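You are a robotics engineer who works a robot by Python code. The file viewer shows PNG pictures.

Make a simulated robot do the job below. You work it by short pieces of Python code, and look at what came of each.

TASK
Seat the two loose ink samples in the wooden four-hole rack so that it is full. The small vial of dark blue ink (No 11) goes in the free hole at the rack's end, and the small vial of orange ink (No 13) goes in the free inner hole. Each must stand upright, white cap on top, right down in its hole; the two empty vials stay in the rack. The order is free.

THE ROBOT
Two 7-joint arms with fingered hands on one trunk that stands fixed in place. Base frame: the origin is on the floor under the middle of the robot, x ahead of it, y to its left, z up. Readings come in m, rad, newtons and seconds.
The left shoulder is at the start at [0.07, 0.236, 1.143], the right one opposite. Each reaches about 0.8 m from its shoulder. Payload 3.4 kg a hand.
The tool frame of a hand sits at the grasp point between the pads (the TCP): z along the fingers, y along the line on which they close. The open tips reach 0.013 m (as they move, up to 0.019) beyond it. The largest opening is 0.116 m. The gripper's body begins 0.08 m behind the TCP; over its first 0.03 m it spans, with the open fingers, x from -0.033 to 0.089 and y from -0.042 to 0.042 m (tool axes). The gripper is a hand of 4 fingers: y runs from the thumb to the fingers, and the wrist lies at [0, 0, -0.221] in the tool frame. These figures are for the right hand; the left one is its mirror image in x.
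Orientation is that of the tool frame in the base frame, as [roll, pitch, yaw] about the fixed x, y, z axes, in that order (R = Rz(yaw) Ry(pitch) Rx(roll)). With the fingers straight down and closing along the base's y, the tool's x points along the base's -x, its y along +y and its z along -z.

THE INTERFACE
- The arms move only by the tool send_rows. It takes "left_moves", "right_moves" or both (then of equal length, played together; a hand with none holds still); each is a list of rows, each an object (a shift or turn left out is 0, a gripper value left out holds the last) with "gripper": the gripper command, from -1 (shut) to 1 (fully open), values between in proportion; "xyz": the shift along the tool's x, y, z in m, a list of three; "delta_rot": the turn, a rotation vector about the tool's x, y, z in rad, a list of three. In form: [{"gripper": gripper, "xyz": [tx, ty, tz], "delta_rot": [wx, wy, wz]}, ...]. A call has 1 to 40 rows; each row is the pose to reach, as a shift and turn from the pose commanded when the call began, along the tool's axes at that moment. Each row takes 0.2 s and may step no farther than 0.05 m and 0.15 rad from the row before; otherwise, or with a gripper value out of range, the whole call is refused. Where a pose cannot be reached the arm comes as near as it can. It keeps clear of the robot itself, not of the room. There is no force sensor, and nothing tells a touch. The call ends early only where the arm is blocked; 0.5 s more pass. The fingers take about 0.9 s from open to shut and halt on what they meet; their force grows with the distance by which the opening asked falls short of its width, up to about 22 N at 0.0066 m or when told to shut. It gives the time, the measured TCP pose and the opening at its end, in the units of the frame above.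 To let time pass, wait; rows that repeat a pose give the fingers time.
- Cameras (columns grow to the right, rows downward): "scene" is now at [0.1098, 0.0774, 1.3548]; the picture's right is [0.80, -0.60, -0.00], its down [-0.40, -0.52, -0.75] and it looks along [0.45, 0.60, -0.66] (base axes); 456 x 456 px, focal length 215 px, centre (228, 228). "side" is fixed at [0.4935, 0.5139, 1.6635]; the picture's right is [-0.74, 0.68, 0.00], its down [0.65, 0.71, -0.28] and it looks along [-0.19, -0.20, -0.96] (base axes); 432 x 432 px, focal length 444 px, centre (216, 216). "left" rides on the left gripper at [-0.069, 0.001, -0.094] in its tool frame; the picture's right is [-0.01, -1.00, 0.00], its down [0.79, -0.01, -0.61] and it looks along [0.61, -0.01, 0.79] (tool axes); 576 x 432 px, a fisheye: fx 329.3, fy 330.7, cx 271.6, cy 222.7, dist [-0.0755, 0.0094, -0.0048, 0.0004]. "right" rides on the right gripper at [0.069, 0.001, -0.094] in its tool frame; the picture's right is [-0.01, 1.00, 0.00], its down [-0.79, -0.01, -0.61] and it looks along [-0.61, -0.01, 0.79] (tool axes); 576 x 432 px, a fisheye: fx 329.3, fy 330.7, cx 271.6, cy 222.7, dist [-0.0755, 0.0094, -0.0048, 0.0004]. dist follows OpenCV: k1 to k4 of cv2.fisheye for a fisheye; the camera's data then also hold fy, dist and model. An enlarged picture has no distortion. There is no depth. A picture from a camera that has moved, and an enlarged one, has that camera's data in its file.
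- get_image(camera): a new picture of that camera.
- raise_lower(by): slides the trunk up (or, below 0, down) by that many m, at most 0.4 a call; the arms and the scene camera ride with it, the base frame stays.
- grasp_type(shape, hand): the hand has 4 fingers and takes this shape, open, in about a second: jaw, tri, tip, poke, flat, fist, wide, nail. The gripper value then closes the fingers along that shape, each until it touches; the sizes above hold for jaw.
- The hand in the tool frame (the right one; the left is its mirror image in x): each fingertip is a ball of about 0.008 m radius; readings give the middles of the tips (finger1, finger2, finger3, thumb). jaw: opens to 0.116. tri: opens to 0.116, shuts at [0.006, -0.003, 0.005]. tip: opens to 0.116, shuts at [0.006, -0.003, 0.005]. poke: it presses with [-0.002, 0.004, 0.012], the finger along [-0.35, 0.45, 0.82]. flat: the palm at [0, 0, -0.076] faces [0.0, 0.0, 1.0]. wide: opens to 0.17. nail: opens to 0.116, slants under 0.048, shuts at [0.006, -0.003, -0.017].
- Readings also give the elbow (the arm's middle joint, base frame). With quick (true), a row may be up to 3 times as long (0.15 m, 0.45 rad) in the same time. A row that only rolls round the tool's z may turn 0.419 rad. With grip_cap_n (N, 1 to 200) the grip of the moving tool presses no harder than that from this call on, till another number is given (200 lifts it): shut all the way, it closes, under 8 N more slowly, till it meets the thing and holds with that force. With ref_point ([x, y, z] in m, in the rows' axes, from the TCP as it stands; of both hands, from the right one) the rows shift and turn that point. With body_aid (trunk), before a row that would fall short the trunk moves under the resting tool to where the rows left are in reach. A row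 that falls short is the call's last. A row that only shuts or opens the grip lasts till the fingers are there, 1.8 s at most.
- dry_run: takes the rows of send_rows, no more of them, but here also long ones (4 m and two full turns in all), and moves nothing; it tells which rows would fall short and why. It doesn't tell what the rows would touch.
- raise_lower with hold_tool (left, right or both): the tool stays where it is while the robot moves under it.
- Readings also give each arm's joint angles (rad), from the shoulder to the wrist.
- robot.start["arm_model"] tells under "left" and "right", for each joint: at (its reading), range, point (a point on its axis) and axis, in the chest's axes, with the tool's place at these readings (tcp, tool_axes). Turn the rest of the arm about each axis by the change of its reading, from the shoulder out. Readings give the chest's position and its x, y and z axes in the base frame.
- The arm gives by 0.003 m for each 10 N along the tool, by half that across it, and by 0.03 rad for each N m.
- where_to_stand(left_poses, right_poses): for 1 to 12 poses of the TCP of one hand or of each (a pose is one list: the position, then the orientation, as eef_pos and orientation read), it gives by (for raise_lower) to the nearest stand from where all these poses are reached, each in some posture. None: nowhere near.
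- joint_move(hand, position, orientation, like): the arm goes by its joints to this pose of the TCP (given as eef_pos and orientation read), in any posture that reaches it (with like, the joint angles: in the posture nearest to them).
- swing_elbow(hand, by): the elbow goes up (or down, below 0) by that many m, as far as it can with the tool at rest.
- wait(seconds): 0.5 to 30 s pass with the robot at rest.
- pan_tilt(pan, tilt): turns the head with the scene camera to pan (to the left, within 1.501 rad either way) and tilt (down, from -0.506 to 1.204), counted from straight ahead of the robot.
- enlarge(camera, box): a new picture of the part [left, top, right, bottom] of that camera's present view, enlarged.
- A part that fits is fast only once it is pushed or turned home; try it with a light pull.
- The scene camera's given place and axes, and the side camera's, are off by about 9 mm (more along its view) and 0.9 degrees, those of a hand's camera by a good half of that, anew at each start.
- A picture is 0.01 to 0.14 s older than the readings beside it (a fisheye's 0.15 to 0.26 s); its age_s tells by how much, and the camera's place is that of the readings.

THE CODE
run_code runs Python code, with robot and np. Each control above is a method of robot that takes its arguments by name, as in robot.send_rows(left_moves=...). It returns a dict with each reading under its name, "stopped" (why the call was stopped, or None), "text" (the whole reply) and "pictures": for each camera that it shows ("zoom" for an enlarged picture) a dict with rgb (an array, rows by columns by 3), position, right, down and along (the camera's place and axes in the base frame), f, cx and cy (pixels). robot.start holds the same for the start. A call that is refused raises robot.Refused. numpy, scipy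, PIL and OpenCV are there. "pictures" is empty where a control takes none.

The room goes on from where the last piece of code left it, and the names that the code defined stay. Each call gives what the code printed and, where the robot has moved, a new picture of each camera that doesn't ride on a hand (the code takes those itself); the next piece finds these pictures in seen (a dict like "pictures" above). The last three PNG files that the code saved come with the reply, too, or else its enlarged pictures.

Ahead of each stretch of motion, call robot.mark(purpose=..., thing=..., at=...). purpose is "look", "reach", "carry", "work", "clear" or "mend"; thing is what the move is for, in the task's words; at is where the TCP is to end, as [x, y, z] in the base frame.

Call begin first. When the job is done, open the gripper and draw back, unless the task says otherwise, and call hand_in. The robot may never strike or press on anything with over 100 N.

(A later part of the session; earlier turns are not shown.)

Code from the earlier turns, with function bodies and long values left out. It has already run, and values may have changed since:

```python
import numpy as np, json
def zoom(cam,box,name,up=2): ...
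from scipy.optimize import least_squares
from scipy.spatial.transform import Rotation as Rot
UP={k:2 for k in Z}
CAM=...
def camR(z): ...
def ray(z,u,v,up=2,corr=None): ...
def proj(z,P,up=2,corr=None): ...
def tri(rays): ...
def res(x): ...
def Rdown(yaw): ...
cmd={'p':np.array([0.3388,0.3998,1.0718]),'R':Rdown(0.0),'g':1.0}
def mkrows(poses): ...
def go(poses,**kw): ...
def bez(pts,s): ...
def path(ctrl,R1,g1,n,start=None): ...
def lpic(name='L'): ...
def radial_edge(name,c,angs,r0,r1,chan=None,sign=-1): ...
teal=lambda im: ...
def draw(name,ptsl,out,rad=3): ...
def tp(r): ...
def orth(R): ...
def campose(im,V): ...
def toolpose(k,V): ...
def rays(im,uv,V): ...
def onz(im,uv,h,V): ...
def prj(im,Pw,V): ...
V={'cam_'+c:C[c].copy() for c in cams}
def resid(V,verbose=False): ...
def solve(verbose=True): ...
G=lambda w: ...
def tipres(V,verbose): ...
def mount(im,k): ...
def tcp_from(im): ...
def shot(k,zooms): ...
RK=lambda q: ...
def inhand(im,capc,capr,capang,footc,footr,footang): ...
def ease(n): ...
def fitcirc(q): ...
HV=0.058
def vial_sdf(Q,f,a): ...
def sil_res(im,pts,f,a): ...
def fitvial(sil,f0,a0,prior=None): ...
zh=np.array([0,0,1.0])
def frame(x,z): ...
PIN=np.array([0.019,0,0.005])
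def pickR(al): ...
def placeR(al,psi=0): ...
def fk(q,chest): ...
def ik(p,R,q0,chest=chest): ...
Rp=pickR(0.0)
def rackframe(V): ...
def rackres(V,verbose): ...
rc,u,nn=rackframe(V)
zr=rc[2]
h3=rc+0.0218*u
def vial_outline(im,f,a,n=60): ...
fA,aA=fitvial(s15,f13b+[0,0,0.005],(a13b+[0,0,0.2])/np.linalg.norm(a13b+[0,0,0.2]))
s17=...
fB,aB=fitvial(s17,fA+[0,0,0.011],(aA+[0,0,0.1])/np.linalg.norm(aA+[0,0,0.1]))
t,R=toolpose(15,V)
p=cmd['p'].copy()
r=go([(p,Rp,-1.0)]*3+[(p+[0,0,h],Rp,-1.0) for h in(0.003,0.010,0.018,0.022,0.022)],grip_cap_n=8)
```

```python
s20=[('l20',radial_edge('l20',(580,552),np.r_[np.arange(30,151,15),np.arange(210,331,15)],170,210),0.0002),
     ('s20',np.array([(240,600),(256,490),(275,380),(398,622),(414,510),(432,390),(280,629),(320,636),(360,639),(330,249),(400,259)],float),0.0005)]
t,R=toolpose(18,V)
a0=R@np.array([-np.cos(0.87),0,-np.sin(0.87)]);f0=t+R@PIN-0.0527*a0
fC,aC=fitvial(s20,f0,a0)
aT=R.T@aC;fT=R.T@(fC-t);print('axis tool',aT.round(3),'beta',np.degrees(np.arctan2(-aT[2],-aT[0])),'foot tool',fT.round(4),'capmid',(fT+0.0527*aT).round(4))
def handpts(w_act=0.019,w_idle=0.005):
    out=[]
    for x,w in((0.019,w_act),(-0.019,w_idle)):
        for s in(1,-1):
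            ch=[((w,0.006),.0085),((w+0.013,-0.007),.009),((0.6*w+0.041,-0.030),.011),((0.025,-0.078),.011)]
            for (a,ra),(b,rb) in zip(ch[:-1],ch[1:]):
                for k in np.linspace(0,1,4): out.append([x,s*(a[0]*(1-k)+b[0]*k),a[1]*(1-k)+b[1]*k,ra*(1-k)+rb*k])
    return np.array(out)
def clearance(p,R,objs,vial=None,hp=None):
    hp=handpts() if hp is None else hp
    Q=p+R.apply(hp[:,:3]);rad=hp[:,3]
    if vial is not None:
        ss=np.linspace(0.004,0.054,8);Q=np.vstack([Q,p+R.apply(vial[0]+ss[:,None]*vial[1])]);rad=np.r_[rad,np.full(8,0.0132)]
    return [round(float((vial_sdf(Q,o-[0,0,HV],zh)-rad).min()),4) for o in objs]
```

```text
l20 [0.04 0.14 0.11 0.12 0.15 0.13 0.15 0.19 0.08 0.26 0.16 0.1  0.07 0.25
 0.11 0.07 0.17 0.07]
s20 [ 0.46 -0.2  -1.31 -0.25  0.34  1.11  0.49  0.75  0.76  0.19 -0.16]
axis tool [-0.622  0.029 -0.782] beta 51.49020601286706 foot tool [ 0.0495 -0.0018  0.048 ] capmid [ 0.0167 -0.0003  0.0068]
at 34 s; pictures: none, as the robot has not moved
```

```python
beta=np.arctan2(-aT[2],-aT[0])-np.radians(2)
aT2=np.array([-np.cos(beta),aT[1],-np.sin(beta)]);aT2/=np.linalg.norm(aT2)
capT=fT+0.0527*aT;fT2=capT-0.0527*aT2
Rq=placeR(beta)
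fix=Rot.align_vectors([zh],[Rq.apply(aT2)])[0];Rq=fix*Rq
pin0=cmd['p']+cmd['R'].apply(capT)
pin1=np.r_[h3[:2]+[0.0005,0.001],zr+0.014+0.0527]
N=22
tt=np.arange(1,N+1)/N;sm=lambda x:np.clip(x,0,1)**2*(3-2*np.clip(x,0,1))
rv=(Rq*cmd['R'].inv()).as_rotvec();print('turn',np.linalg.norm(rv))
ps=[]
for t_ in tt:
    s_=sm(t_);k=sm(t_/0.9)*0.6+0.4*np.clip((t_-0.04)/0.82,0,1)
    Rk=Rot.from_rotvec(rv*k)*cmd['R']
    pin=bez([pin0,pin0+[0,0,0.075],pin1+[0,0,0.06],pin1],0.5*s_+0.5*t_ if t_<0.5 else s_)
    ps.append((pin-Rk.apply(capT),Rk,-1.0))
prev=(cmd['p'],cmd['R'])
for q in ps:
    foot=q[0]+q[1].apply(fT2)
    print(RK(foot).round(3),round(foot[2],3),clearance(q[0],q[1],[V['c12'],V['c14']],(fT2,aT2)),round(np.linalg.norm((q[1]*prev[1].inv()).as_rotvec()),3),round(np.linalg.norm(q[0]-prev[0]),3));prev=q
end=(ps[-1][0]-[0,0,0.033],Rq,-1.0)
print('seated',clearance(end[0],Rq,[V['c12'],V['c14']],(fT2,aT2)),clearance(end[0],Rq,[V['c12'],V['c14']],None,handpts(0.03,0.03)))
print(robot.dry_run(left_moves=mkrows(ps+[end]))['text'])
print(ik(end[0],Rq,np.array([-0.6,1.5,0.2,1.3,2.3,-1.1,0.2]))[0].round(2))
```

```text
turn 1.6250231041622087
[[0.025 0.006]] 0.814 [0.0209, 0.015] 0.012 0.006
[[0.024 0.007]] 0.82 [0.0201, 0.016] 0.057 0.007
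[[0.023 0.007]] 0.826 [0.0195, 0.0173] 0.069 0.007
[[0.022 0.008]] 0.832 [0.0197, 0.0197] 0.079 0.008
[[0.02  0.008]] 0.837 [0.0208, 0.0228] 0.088 0.007
[[0.019 0.008]] 0.842 [0.0224, 0.026] 0.095 0.007
[[0.018 0.008]] 0.846 [0.0242, 0.0291] 0.101 0.007
[[0.017 0.008]] 0.85 [0.0256, 0.0315] 0.105 0.006
[[0.017 0.007]] 0.851 [0.0265, 0.0332] 0.108 0.006
[[0.016 0.006]] 0.852 [0.0267, 0.0339] 0.11 0.005
[[0.016 0.006]] 0.852 [0.0262, 0.0336] 0.11 0.005
[[0.016 0.004]] 0.85 [0.0246, 0.0323] 0.108 0.005
[[0.016 0.003]] 0.846 [0.0221, 0.0299] 0.105 0.006
[[0.017 0.002]] 0.841 [0.0193, 0.0268] 0.1 0.006
[[0.018 0.001]] 0.835 [0.0166, 0.0236] 0.094 0.007
[[0.019 0.001]] 0.828 [0.015, 0.021] 0.086 0.007
[[0.02  0.001]] 0.822 [0.015, 0.0193] 0.077 0.007
[[0.021 0.001]] 0.815 [0.0158, 0.0183] 0.066 0.007
[[0.021 0.001]] 0.809 [0.0166, 0.0177] 0.051 0.006
[[0.021 0.001]] 0.805 [0.0166, 0.0176] 0.005 0.005
[[0.021 0.001]] 0.802 [0.0166, 0.0176] 0.0 0.003
[[0.021 0.001]] 0.801 [0.0166, 0.0176] 0.0 0.001
seated [0.0166, 0.0101] [0.0282, 0.0189]
every row is in reach
left fingertips at the last pose, as now bent (base frame): [[0.442, 0.516, 0.846], [0.429, 0.545, 0.822], [0.404, 0.519, 0.821], [0.434, 0.509, 0.845]]
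[-0.71  1.29  0.52  1.39  2.11 -1.07  0.19]
at 34 s; pictures: scene, side
```

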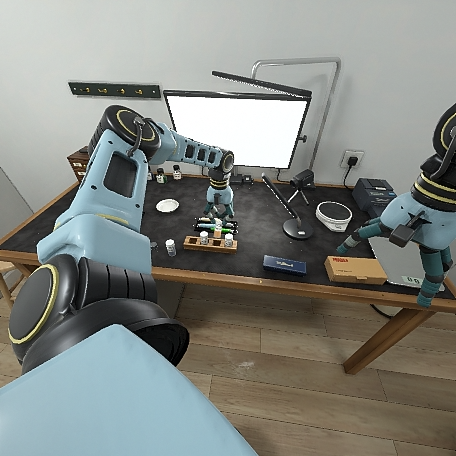

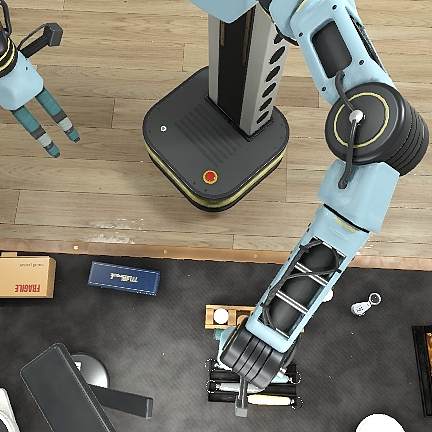

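```python
robot.mark(purpose='mend',thing='small vial of orange ink (No 13)',at=[float(a) for a in end[0]])
r=go(ps+[ps[-1]])
shot(19,{'l21':[190,160,370,340]})
zoom('scene',[196,212,246,262],'s21');UP['s21']=2;CAM['s21']='scene'
zoom('right',[505,80,576,151],'r21');UP['r21']=2;CAM['r21']='right'
```

```text
stopped None t 38.6
pos [0.4245, 0.5241, 0.8694] err [-0.0008 -0.0002  0.0001] roterr(base) [0.0024 0.0013 0.0017]
width 0.0033 tips [[-0.0194, 0.0072, 0.0048], [0.0192, 0.018, 0.0043], [0.0189, -0.0182, 0.0039], [-0.0182, -0.003, 0.0038]]
joints [0.606, 1.765, -1.114, 1.47, 2.616, -0.888, 0.003] elbow [0.0631, 0.5099, 1.172] chest [0.0023, 0.0036, 1.1419]
l21 {'position': array([0.4164, 0.5307, 0.9866]), 'right': array([-0.7008, -0.7129, -0.0237]), 'down': array([-0.7113,  0.7009, -0.0523]), 'along': array([ 0.0539, -0.0198, -0.9983]), 'f': 964.3, 'cx': 259.2, 'cy': 196.2, 'age_s': 0.238} (576, 576, 3)
s21 {'position': array([0.1099, 0.078 , 1.3539]), 'right': array([ 7.965e-01, -6.046e-01, -4.000e-04]), 'down': array([-0.3988, -0.5249, -0.752 ]), 'along': array([ 0.4544,  0.5991, -0.6592]), 'f': 1962.1, 'cx': 291.8, 'cy': 145.9, 'age_s': 0.05} (456, 456, 3)
r21 {'position': array([0.3961, 0.0926, 1.1478]), 'right': array([ 0.0089,  1.    , -0.0027]), 'down': array([ 0.7957, -0.0055,  0.6058]), 'along': array([ 0.6056, -0.0076, -0.7957]), 'f': 619.0, 'cx': -579.3, 'cy': 645.9, 'age_s': 0.161} (576, 576, 3)
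at 39 s; pictures: scene, side, l21.png, s21.png, r21.png
```

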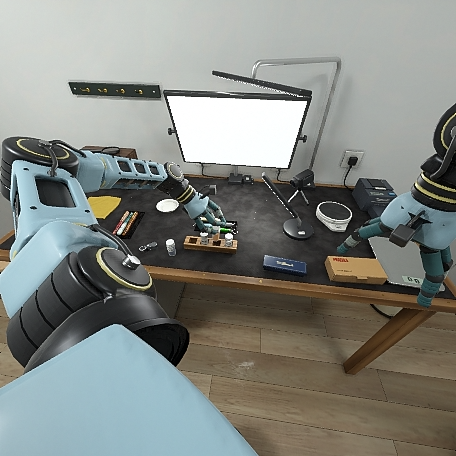

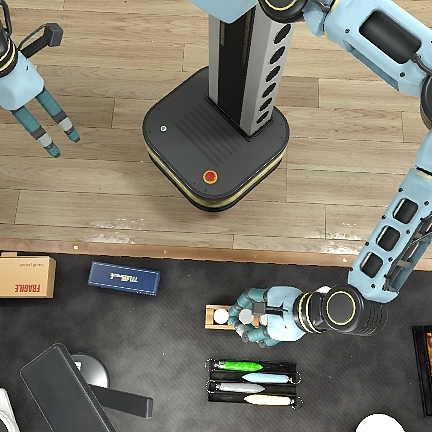

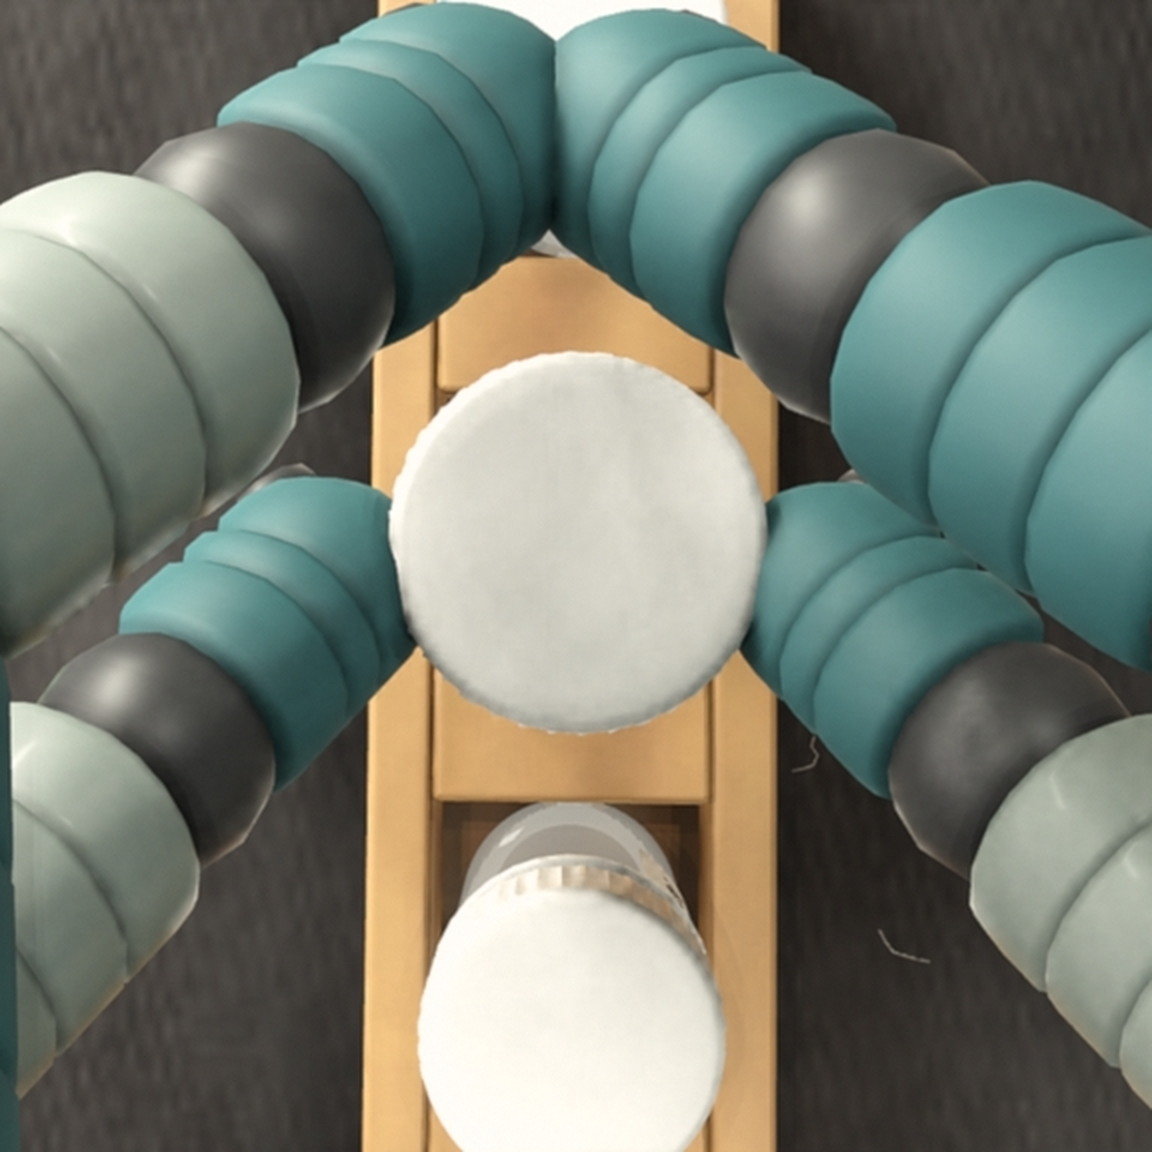

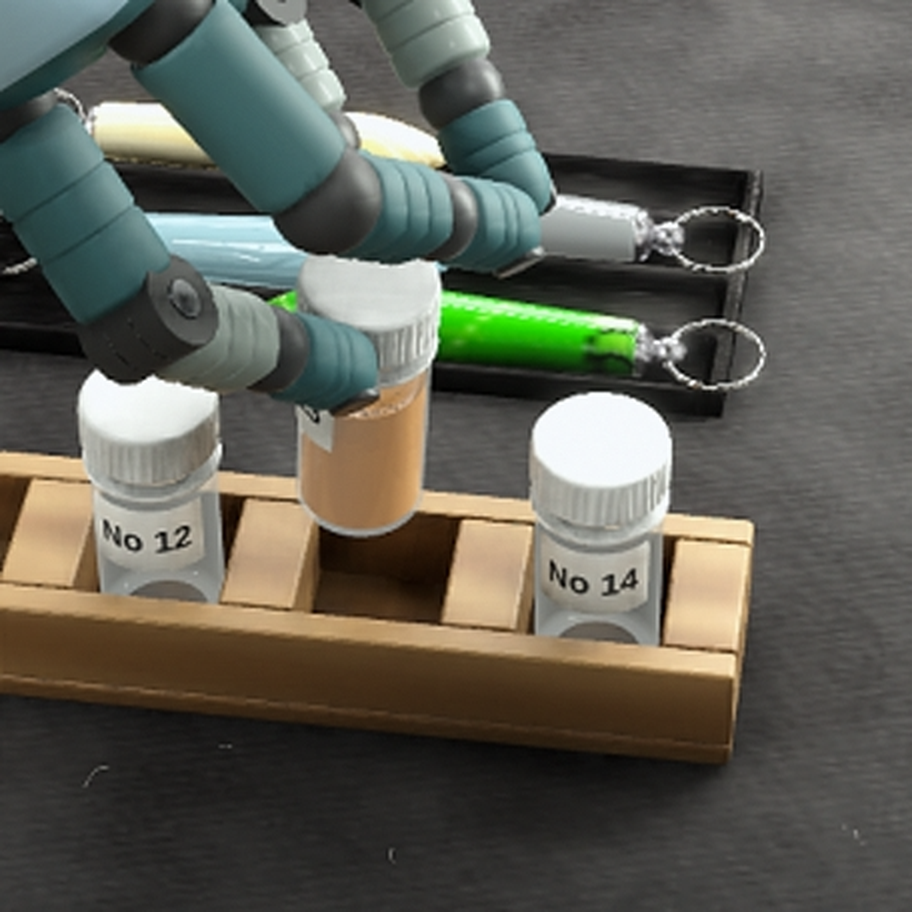

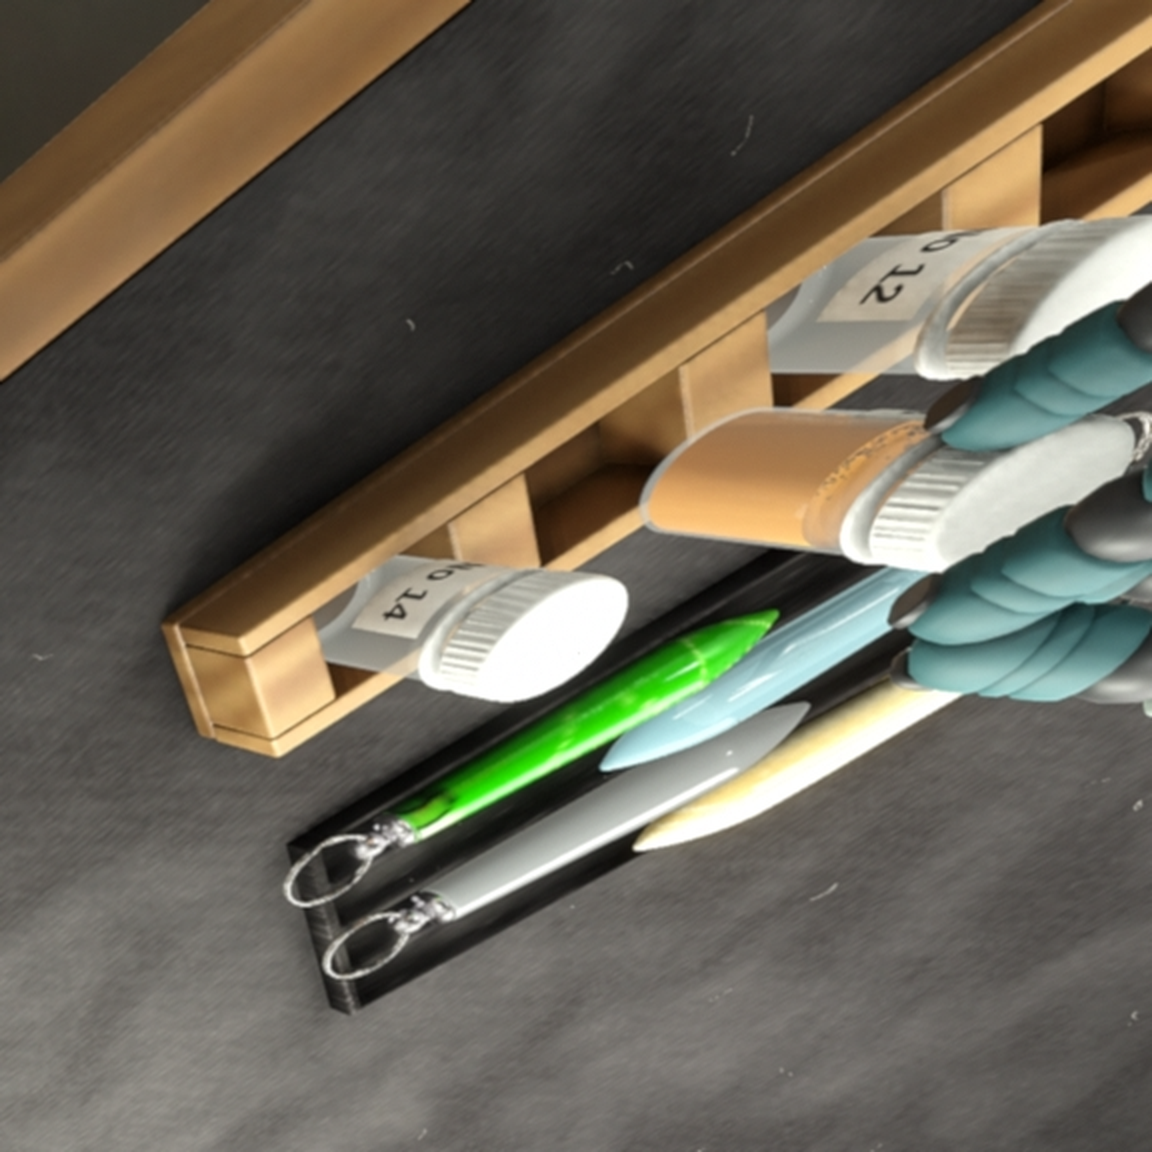

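```python
ADJ={}
_campose=campose
def campose(im,V):
    p,R=_campose(im,V)
    if im in ADJ: p=p+ADJ[im][:3];R=R@Rot.from_rotvec(ADJ[im][3:]).as_matrix()
    return p,R
def register(im,pts,sp=0.001,sr=0.003):
    Pw=np.array([rc+a*u+b*nn for a,b,_,_ in pts]);uv=np.array([q[2:] for q in pts],float)
    def rs(x):
        ADJ[im]=x;p,d=rays(im,uv,V);w=Pw-p;e=w-d*(w*d).sum(1)[:,None]
        return np.r_[e.ravel()/0.0003,x[:3]/sp,x[3:]/sr]
    s=least_squares(rs,np.zeros(6),x_scale=1e-3,loss='soft_l1');e=rs(s.x)
    print(im,'adj',s.x.round(4),'res mm',(np.linalg.norm(e[:-6].reshape(-1,3),axis=1)*.3).round(2))
register('s21',[(.0944,-.0216,733,678),(.0944,.0216,752,524),(.0363,-.0145,440,627),(.0073,-.0145,293,611),(-.0073,-.0145,222,602),(.0363,.0145,463,520),(.0073,.0145,318,506)])
register('l21',[(.0363,.0145,438,392),(.0363,-.0145,711,394),(-.0073,.0145,434,799),(-.0073,-.0145,709,803)])
register('r21',[(.0944,-.0216,243,657),(.0944,.0216,275,757),(.0363,-.0145,526,472),(.0363,.0145,540,568),(.0073,-.0145,681,366),(-.0073,-.0145,766,308),(-.0363,-.0145,945,190),(-.0509,-.0145,1042,125)])
blue=lambda im:im[...,2]
S=[('l21',radial_edge('l21',(578,542),np.r_[np.arange(30,151,15),np.arange(210,331,15)],170,210,blue),0.0003),
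   ('s21',np.vstack([radial_edge('s21',(361,488),np.arange(20,161,14),35,70,blue),[(298,450),(428,450),(432,400),(441,300),(298,290)]]),0.0004),
   ('r21',np.array([(640,510),(648,531),(700,538),(800,549),(648,478),(680,443),(720,419),(770,407),(850,410),(930,571),(1120,412)],float),0.0004)]
t,R=toolpose(19,V)
fD,aD=fitvial(S,t+R@fT2,zh.copy())
def rep(f,a): print('foot',RK(f).round(4),round(f[2],4),'top',RK(f+HV*a).round(4),round(f[2]+HV*a[2],4),'tilt u,n deg',np.degrees([a@u,a@nn]).round(1))
rep(fD,aD)
draw('s21',[(vial_outline('s21',fD,aD),(0,255,0))],'o1.png',1);draw('r21',[(vial_outline('r21',fD,aD),(0,255,0))],'o2.png',1)
```

```text
s21 adj [-0.0002 -0.0001  0.0001 -0.0002 -0.0001  0.0009] res mm [0.31 0.35 0.54 0.2  0.45 0.28 0.35]
l21 adj [ 0.0001 -0.0035 -0.0005  0.0016  0.0012 -0.0001] res mm [0.26 0.18 0.16 0.15]
r21 adj [-0.0005  0.0003 -0.0005  0.0004 -0.0001 -0.0001] res mm [4.99 0.77 0.16 0.53 0.21 0.43 0.12 0.24]
l21 [-0.05 -0.58  0.09 -0.04  0.01 -0.07 -0.09  0.66 -0.23 -0.14 -0.05 -0.03
 -0.09 -0.06  0.03 -0.04 -0.02 -0.04]
s21 [ 0.46 -0.39 -0.3  -0.29 -0.28 -0.16 -0.18 -0.09 -0.01 -0.16  0.09  0.26
  0.18  0.44  0.18 -0.13]
r21 [ 0.02  0.31 -0.02 -0.08  0.67  0.71  0.36  0.33  0.32  0.17  0.66]
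foot [[0.0184 0.0029]] 0.8032 top [[0.022  0.0002]] 0.861 tilt u,n deg [ 3.5 -2.7]
at 39 s; pictures: o1.png, o2.png
```

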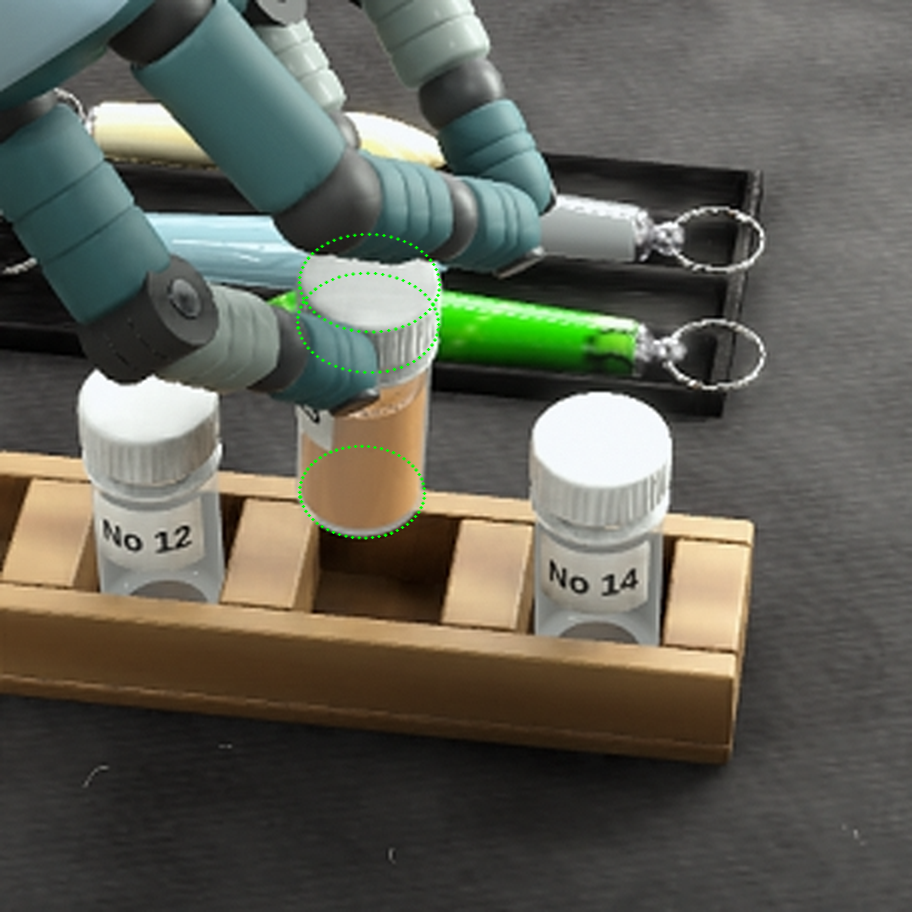

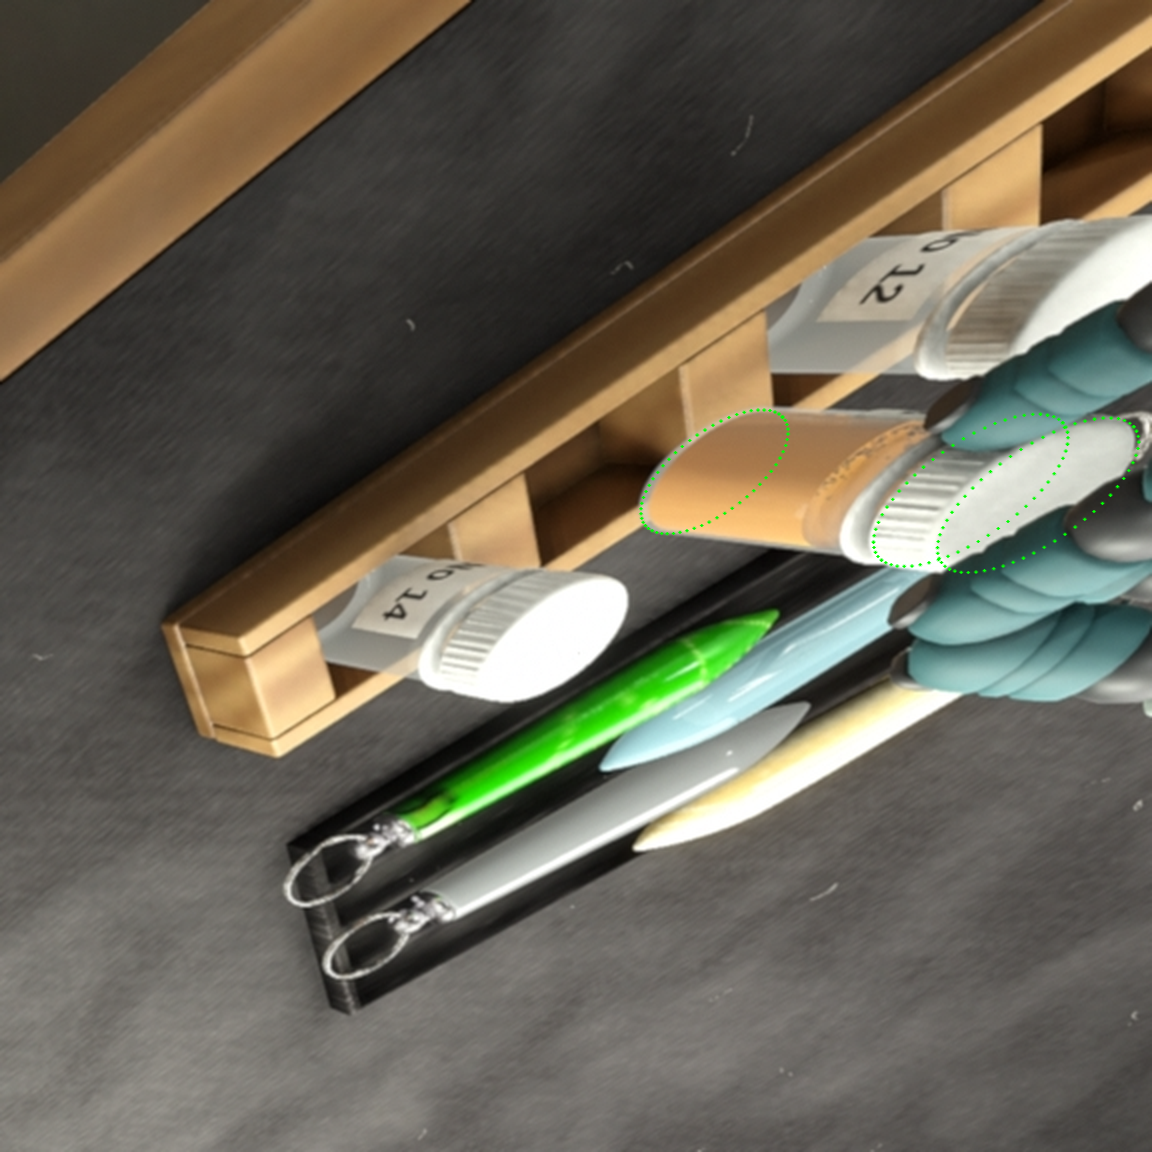

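```python
zoom('side',[212,282,284,354],'d21');UP['d21']=2;CAM['d21']='side'
draw('d21',[(vial_outline('d21',fD,aD),(0,255,0)),(prj('d21',np.array([rc+a*u+b*nn for a in(.0799,.0509,.0363,.0073,-.0073) for b in(-.0145,.0145)]),V),(255,0,0))],'o1.png',1)
```

```text
d21 {'position': array([0.4935, 0.5139, 1.6635]), 'right': array([-0.7351,  0.6779,  0.    ]), 'down': array([ 0.6511,  0.7061, -0.2783]), 'along': array([-0.1887, -0.2046, -0.9605]), 'f': 2662.9, 'cx': 24.0, 'cy': -396.0, 'age_s': 0.028} (432, 432, 3)
at 39 s; pictures: d21.png, o1.png
```

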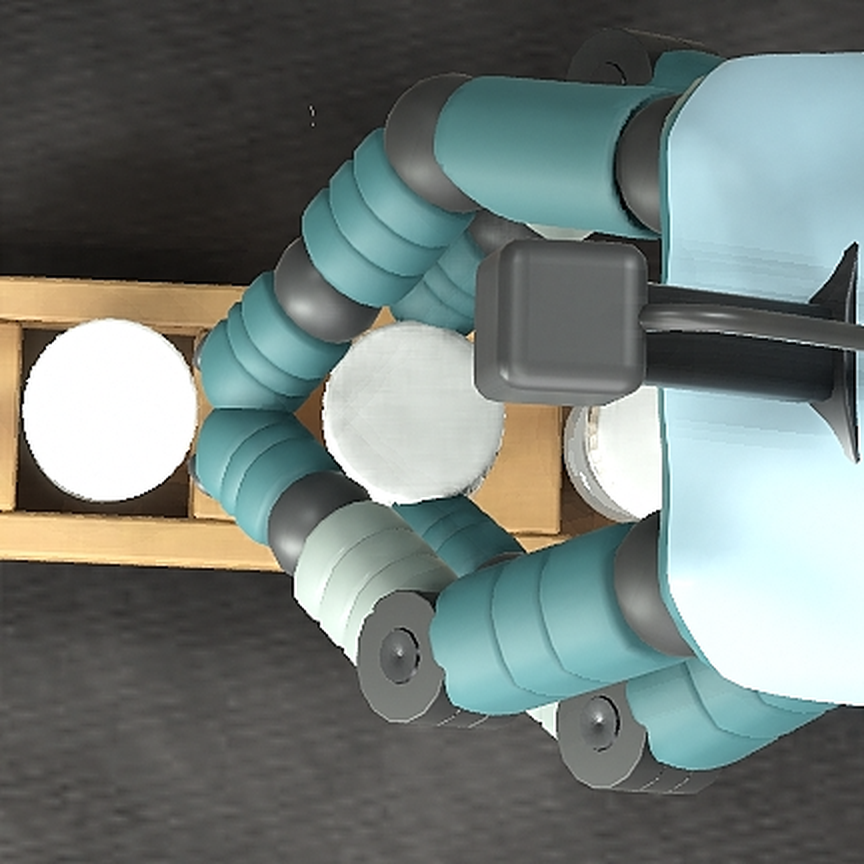

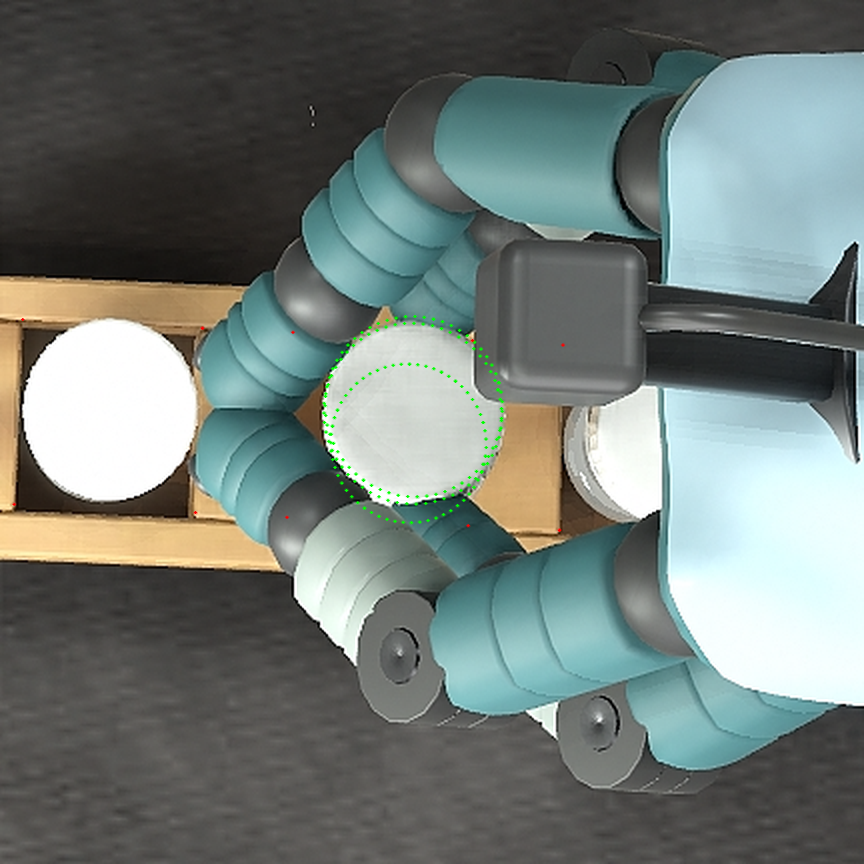

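```python
a_est=aD+nn*np.radians(0.5);a_est/=np.linalg.norm(a_est)
top=fD+HV*aD+0.0003*nn
D=Rot.align_vectors([zh],[a_est])[0]
top1=np.r_[h3[:2],zr+0.003+HV]
R1=D*cmd['R'];p1=top1+D.apply(cmd['p']-top)
print((p1-cmd['p']).round(4),np.degrees(D.as_rotvec()).round(1))
p0,R0=cmd['p'].copy(),cmd['R']
ps=[]
for k,s_ in zip((0.3,0.7,1,1,1),(0.15,0.45,0.8,1,1)):
    Dk=Rot.from_rotvec(D.as_rotvec()*k);tp_=top+(top1-top)*np.array([k,k,s_])
    ps.append((tp_+Dk.apply(p0-top),Dk*R0,-1.0))
r=go(ps)
shot(20,{'l22':[190,160,370,340]})
zoom('scene',[196,212,246,262],'s22');UP['s22']=2;CAM['s22']='scene'
zoom('right',[505,80,576,151],'r22');UP['r22']=2;CAM['r22']='right'
```

```text
[-0.0006  0.0004 -0.013 ] [-4. -1.  0.]
stopped None t 39.9
pos [0.4232, 0.5229, 0.8569] err [-0.0015 -0.0018  0.0006] roterr(base) [ 0.0011 -0.003   0.0031]
width 0.0033 tips [[-0.0194, 0.0072, 0.0048], [0.0192, 0.018, 0.0043], [0.0189, -0.0182, 0.0039], [-0.0182, -0.003, 0.0038]]
joints [0.613, 1.717, -1.166, 1.396, 2.726, -0.923, -0.094] elbow [0.0727, 0.5122, 1.1594] chest [0.0023, 0.0036, 1.1419]
l22 {'position': array([0.4131, 0.5364, 0.9715]), 'right': array([-0.7   , -0.714 ,  0.0134]), 'down': array([-0.7104,  0.6942, -0.1163]), 'along': array([ 0.0738, -0.091 , -0.9931]), 'f': 964.3, 'cx': 259.2, 'cy': 196.2, 'age_s': 0.255} (576, 576, 3)
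s22 {'position': array([0.1099, 0.0781, 1.3539]), 'right': array([ 7.965e-01, -6.046e-01, -4.000e-04]), 'down': array([-0.3988, -0.5249, -0.7519]), 'along': array([ 0.4544,  0.5991, -0.6592]), 'f': 1962.1, 'cx': 291.8, 'cy': 145.9, 'age_s': 0.034} (456, 456, 3)
r22 {'position': array([0.396 , 0.0926, 1.1479]), 'right': array([ 0.0087,  1.    , -0.0027]), 'down': array([ 0.7956, -0.0053,  0.6058]), 'along': array([ 0.6057, -0.0075, -0.7956]), 'f': 619.0, 'cx': -579.3, 'cy': 645.9, 'age_s': 0.178} (576, 576, 3)
at 40 s; pictures: scene, side, l22.png, s22.png, r22.png
```

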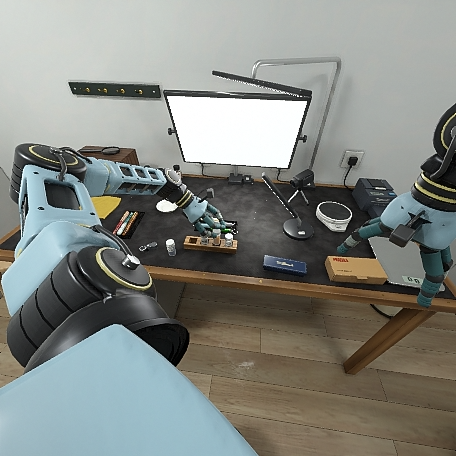

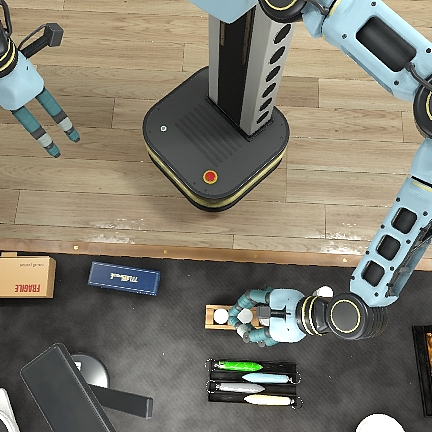

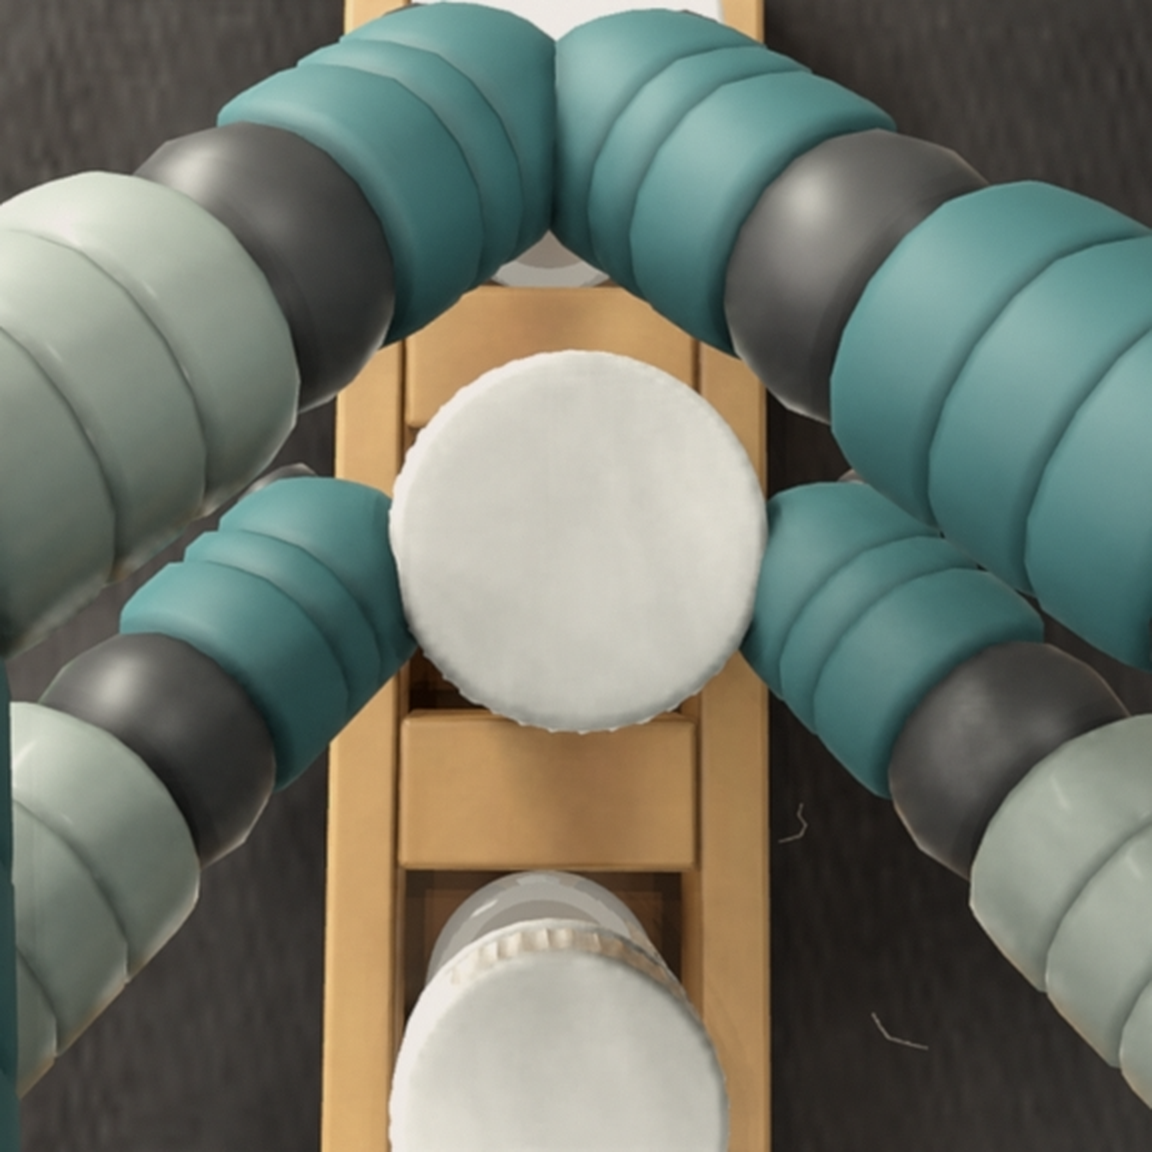

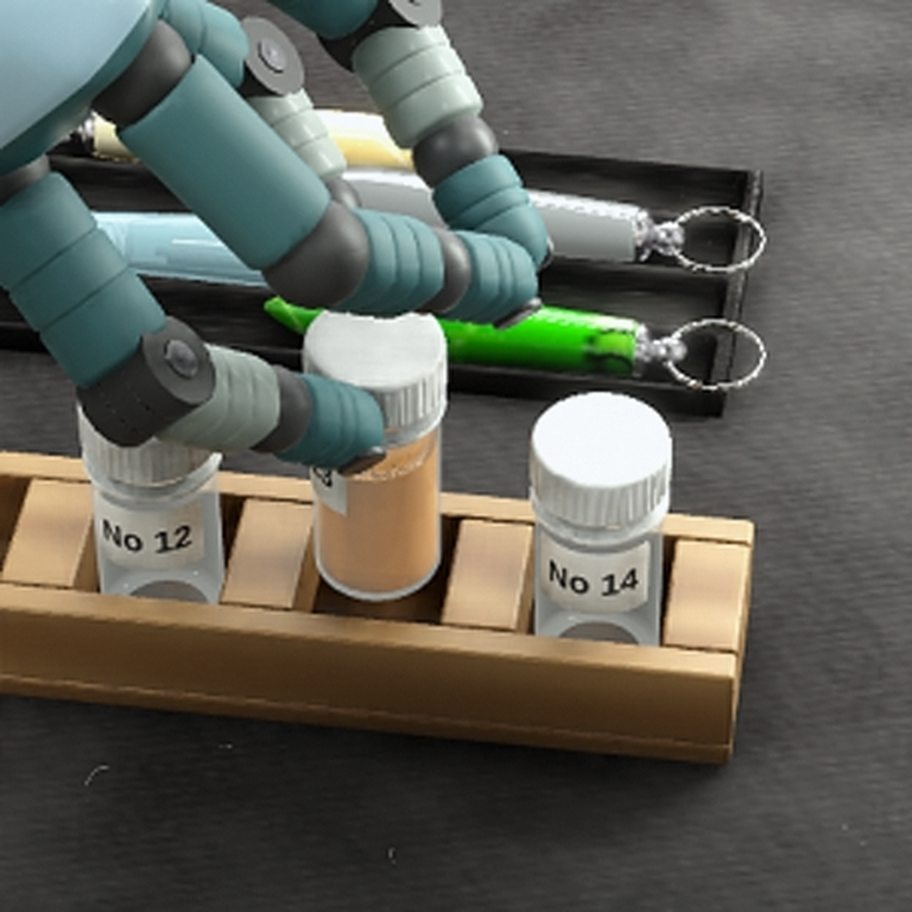

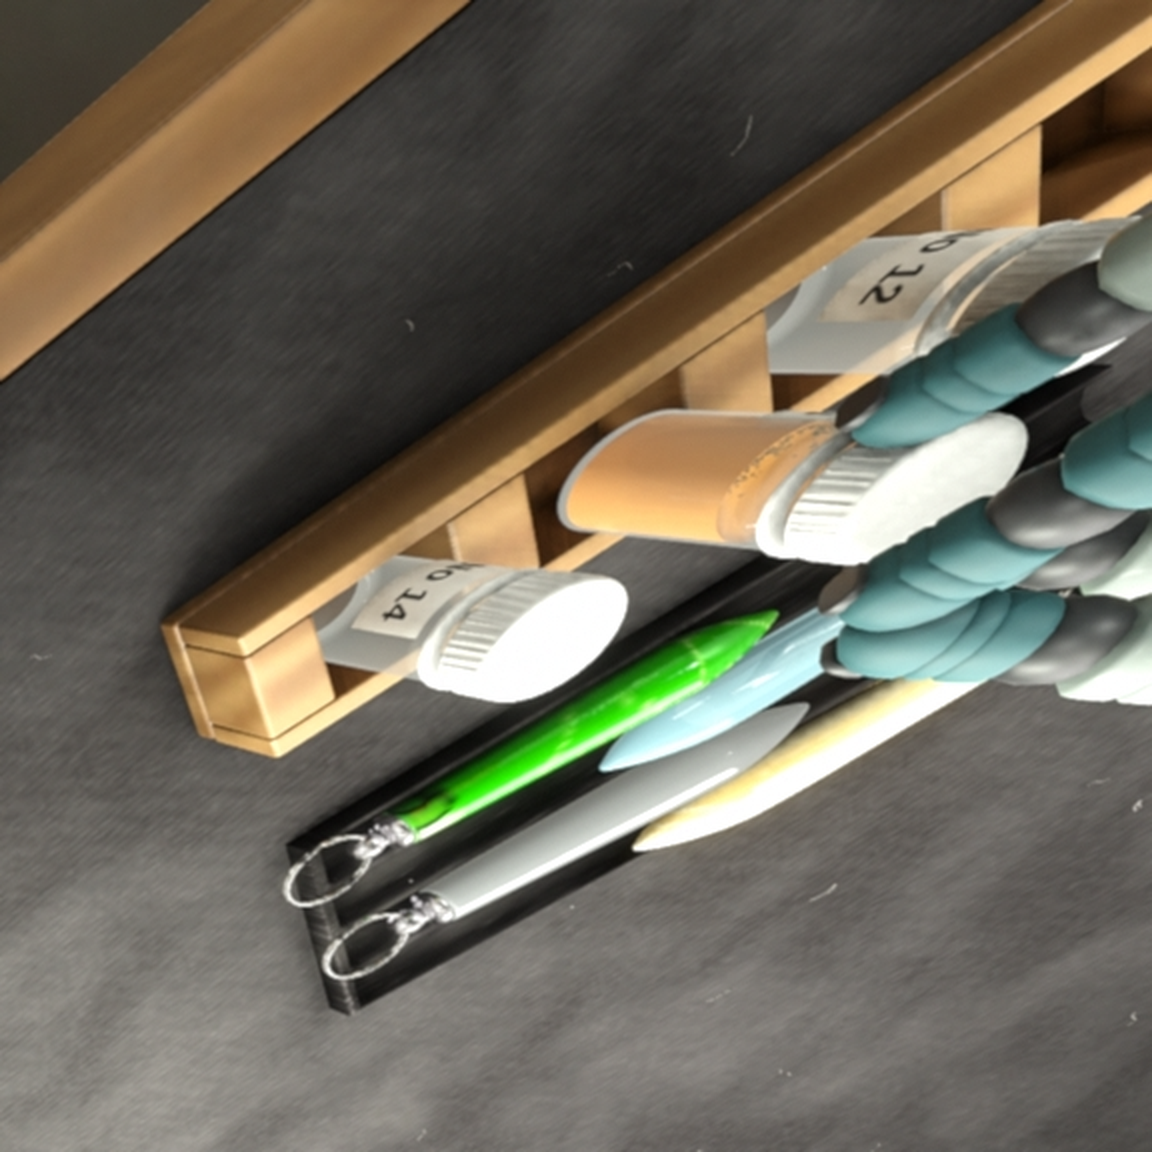

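```python
ADJ['s22']=ADJ['s21'];ADJ['r22']=ADJ['r21']
register('l22',[(.0363,.0145,405,429),(.0073,.0145,401,711),(.0073,-.0145,695,714),(-.0073,.0145,397,868),(-.0073,-.0145,697,872)])
S=[('l22',radial_edge('l22',(578,541),np.r_[np.arange(30,151,15),np.arange(210,331,15)],170,210,blue),0.0003),
   ('s22',np.vstack([radial_edge('s22',(377,552),np.arange(20,161,14),35,70,blue),[(314,530),(441,530),(442,460),(447,360),(303,355)]]),0.0004),
   ('r22',np.array([(557,508),(566,529),(620,536),(720,546),(566,476),(598,443),(635,420),(680,409),(780,412),(840,564),(1005,413),(1027,440)],float),0.0004)]
fE,aE=fitvial(S,top1-HV*zh,zh.copy());rep(fE,aE)
print(clearance(cmd['p']-[0,0,0.022],cmd['R'],[V['c12'],V['c14']]),clearance(cmd['p']-[0,0,0.022],cmd['R'],[V['c12'],V['c14']],None,handpts(.028,.028)))
```

```text
l22 adj [ 0.0006 -0.0007 -0.0001  0.0018  0.0001  0.0005] res mm [0.59 0.42 0.41 0.23 0.38]
l22 [-0.05 -0.05  0.09 -0.05  0.01 -0.04 -0.1   0.03 -0.15 -0.1  -0.05 -0.02
 -0.1  -0.07 -0.03 -0.09 -0.09 -0.09]
s22 [-0.   -0.03  0.06  0.03  0.01  0.18  0.06  0.04  0.01  0.06  0.04  0.15
  0.06  0.4   0.59 -0.08]
r22 [-0.26  0.16  0.18  0.19  0.18 -0.23 -0.38  0.31  0.25  0.3   0.19  0.29]
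foot [[0.0217 0.0002]] 0.7886 top [[ 0.0223 -0.0002]] 0.8466 tilt u,n deg [ 0.5 -0.4]
[0.0224, 0.0098] [0.0278, 0.0181]
at 40 s; pictures: none, as the robot has not moved
```

```python
R1=cmd['R'];p=cmd['p']+[0,0,-0.0207]+0.0003*nn
r=go(path([p],R1,-1.0,6)+[(p,R1,-1.0)])
shot(21,{'l23':[190,160,370,340]})
zoom('scene',[196,212,246,262],'s23');UP['s23']=2;CAM['s23']='scene'
zoom('right',[505,80,576,151],'r23');UP['r23']=2;CAM['r23']='right'
```

```text
stopped None t 41.3
pos [0.425, 0.5248, 0.8366] err [ 0.0001 -0.0001  0.001 ] roterr(base) [ 0.0008 -0.0013  0.0017]
width 0.0033 tips [[-0.0194, 0.0072, 0.0048], [0.0192, 0.018, 0.0043], [0.0189, -0.0182, 0.0039], [-0.0182, -0.003, 0.0038]]
joints [0.6, 1.674, -1.187, 1.353, 2.744, -0.909, -0.136] elbow [0.079, 0.5132, 1.1509] chest [0.0024, 0.0037, 1.1419]
l23 {'position': array([0.4132, 0.5369, 0.9535]), 'right': array([-0.6993, -0.7146,  0.0139]), 'down': array([-0.711 ,  0.6936, -0.1161]), 'along': array([ 0.0733, -0.0912, -0.9932]), 'f': 964.3, 'cx': 259.2, 'cy': 196.2, 'age_s': 0.238} (576, 576, 3)
s23 {'position': array([0.11  , 0.0781, 1.3539]), 'right': array([ 7.965e-01, -6.046e-01, -4.000e-04]), 'down': array([-0.3988, -0.5249, -0.7519]), 'along': array([ 0.4544,  0.5991, -0.6593]), 'f': 1962.1, 'cx': 291.8, 'cy': 145.9, 'age_s': 0.05} (456, 456, 3)
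r23 {'position': array([0.396 , 0.0927, 1.1478]), 'right': array([ 0.0087,  1.    , -0.0027]), 'down': array([ 0.7957, -0.0053,  0.6058]), 'along': array([ 0.6057, -0.0075, -0.7957]), 'f': 619.0, 'cx': -579.3, 'cy': 645.9, 'age_s': 0.161} (576, 576, 3)
at 41 s; pictures: scene, side, l23.png, s23.png, r23.png
```

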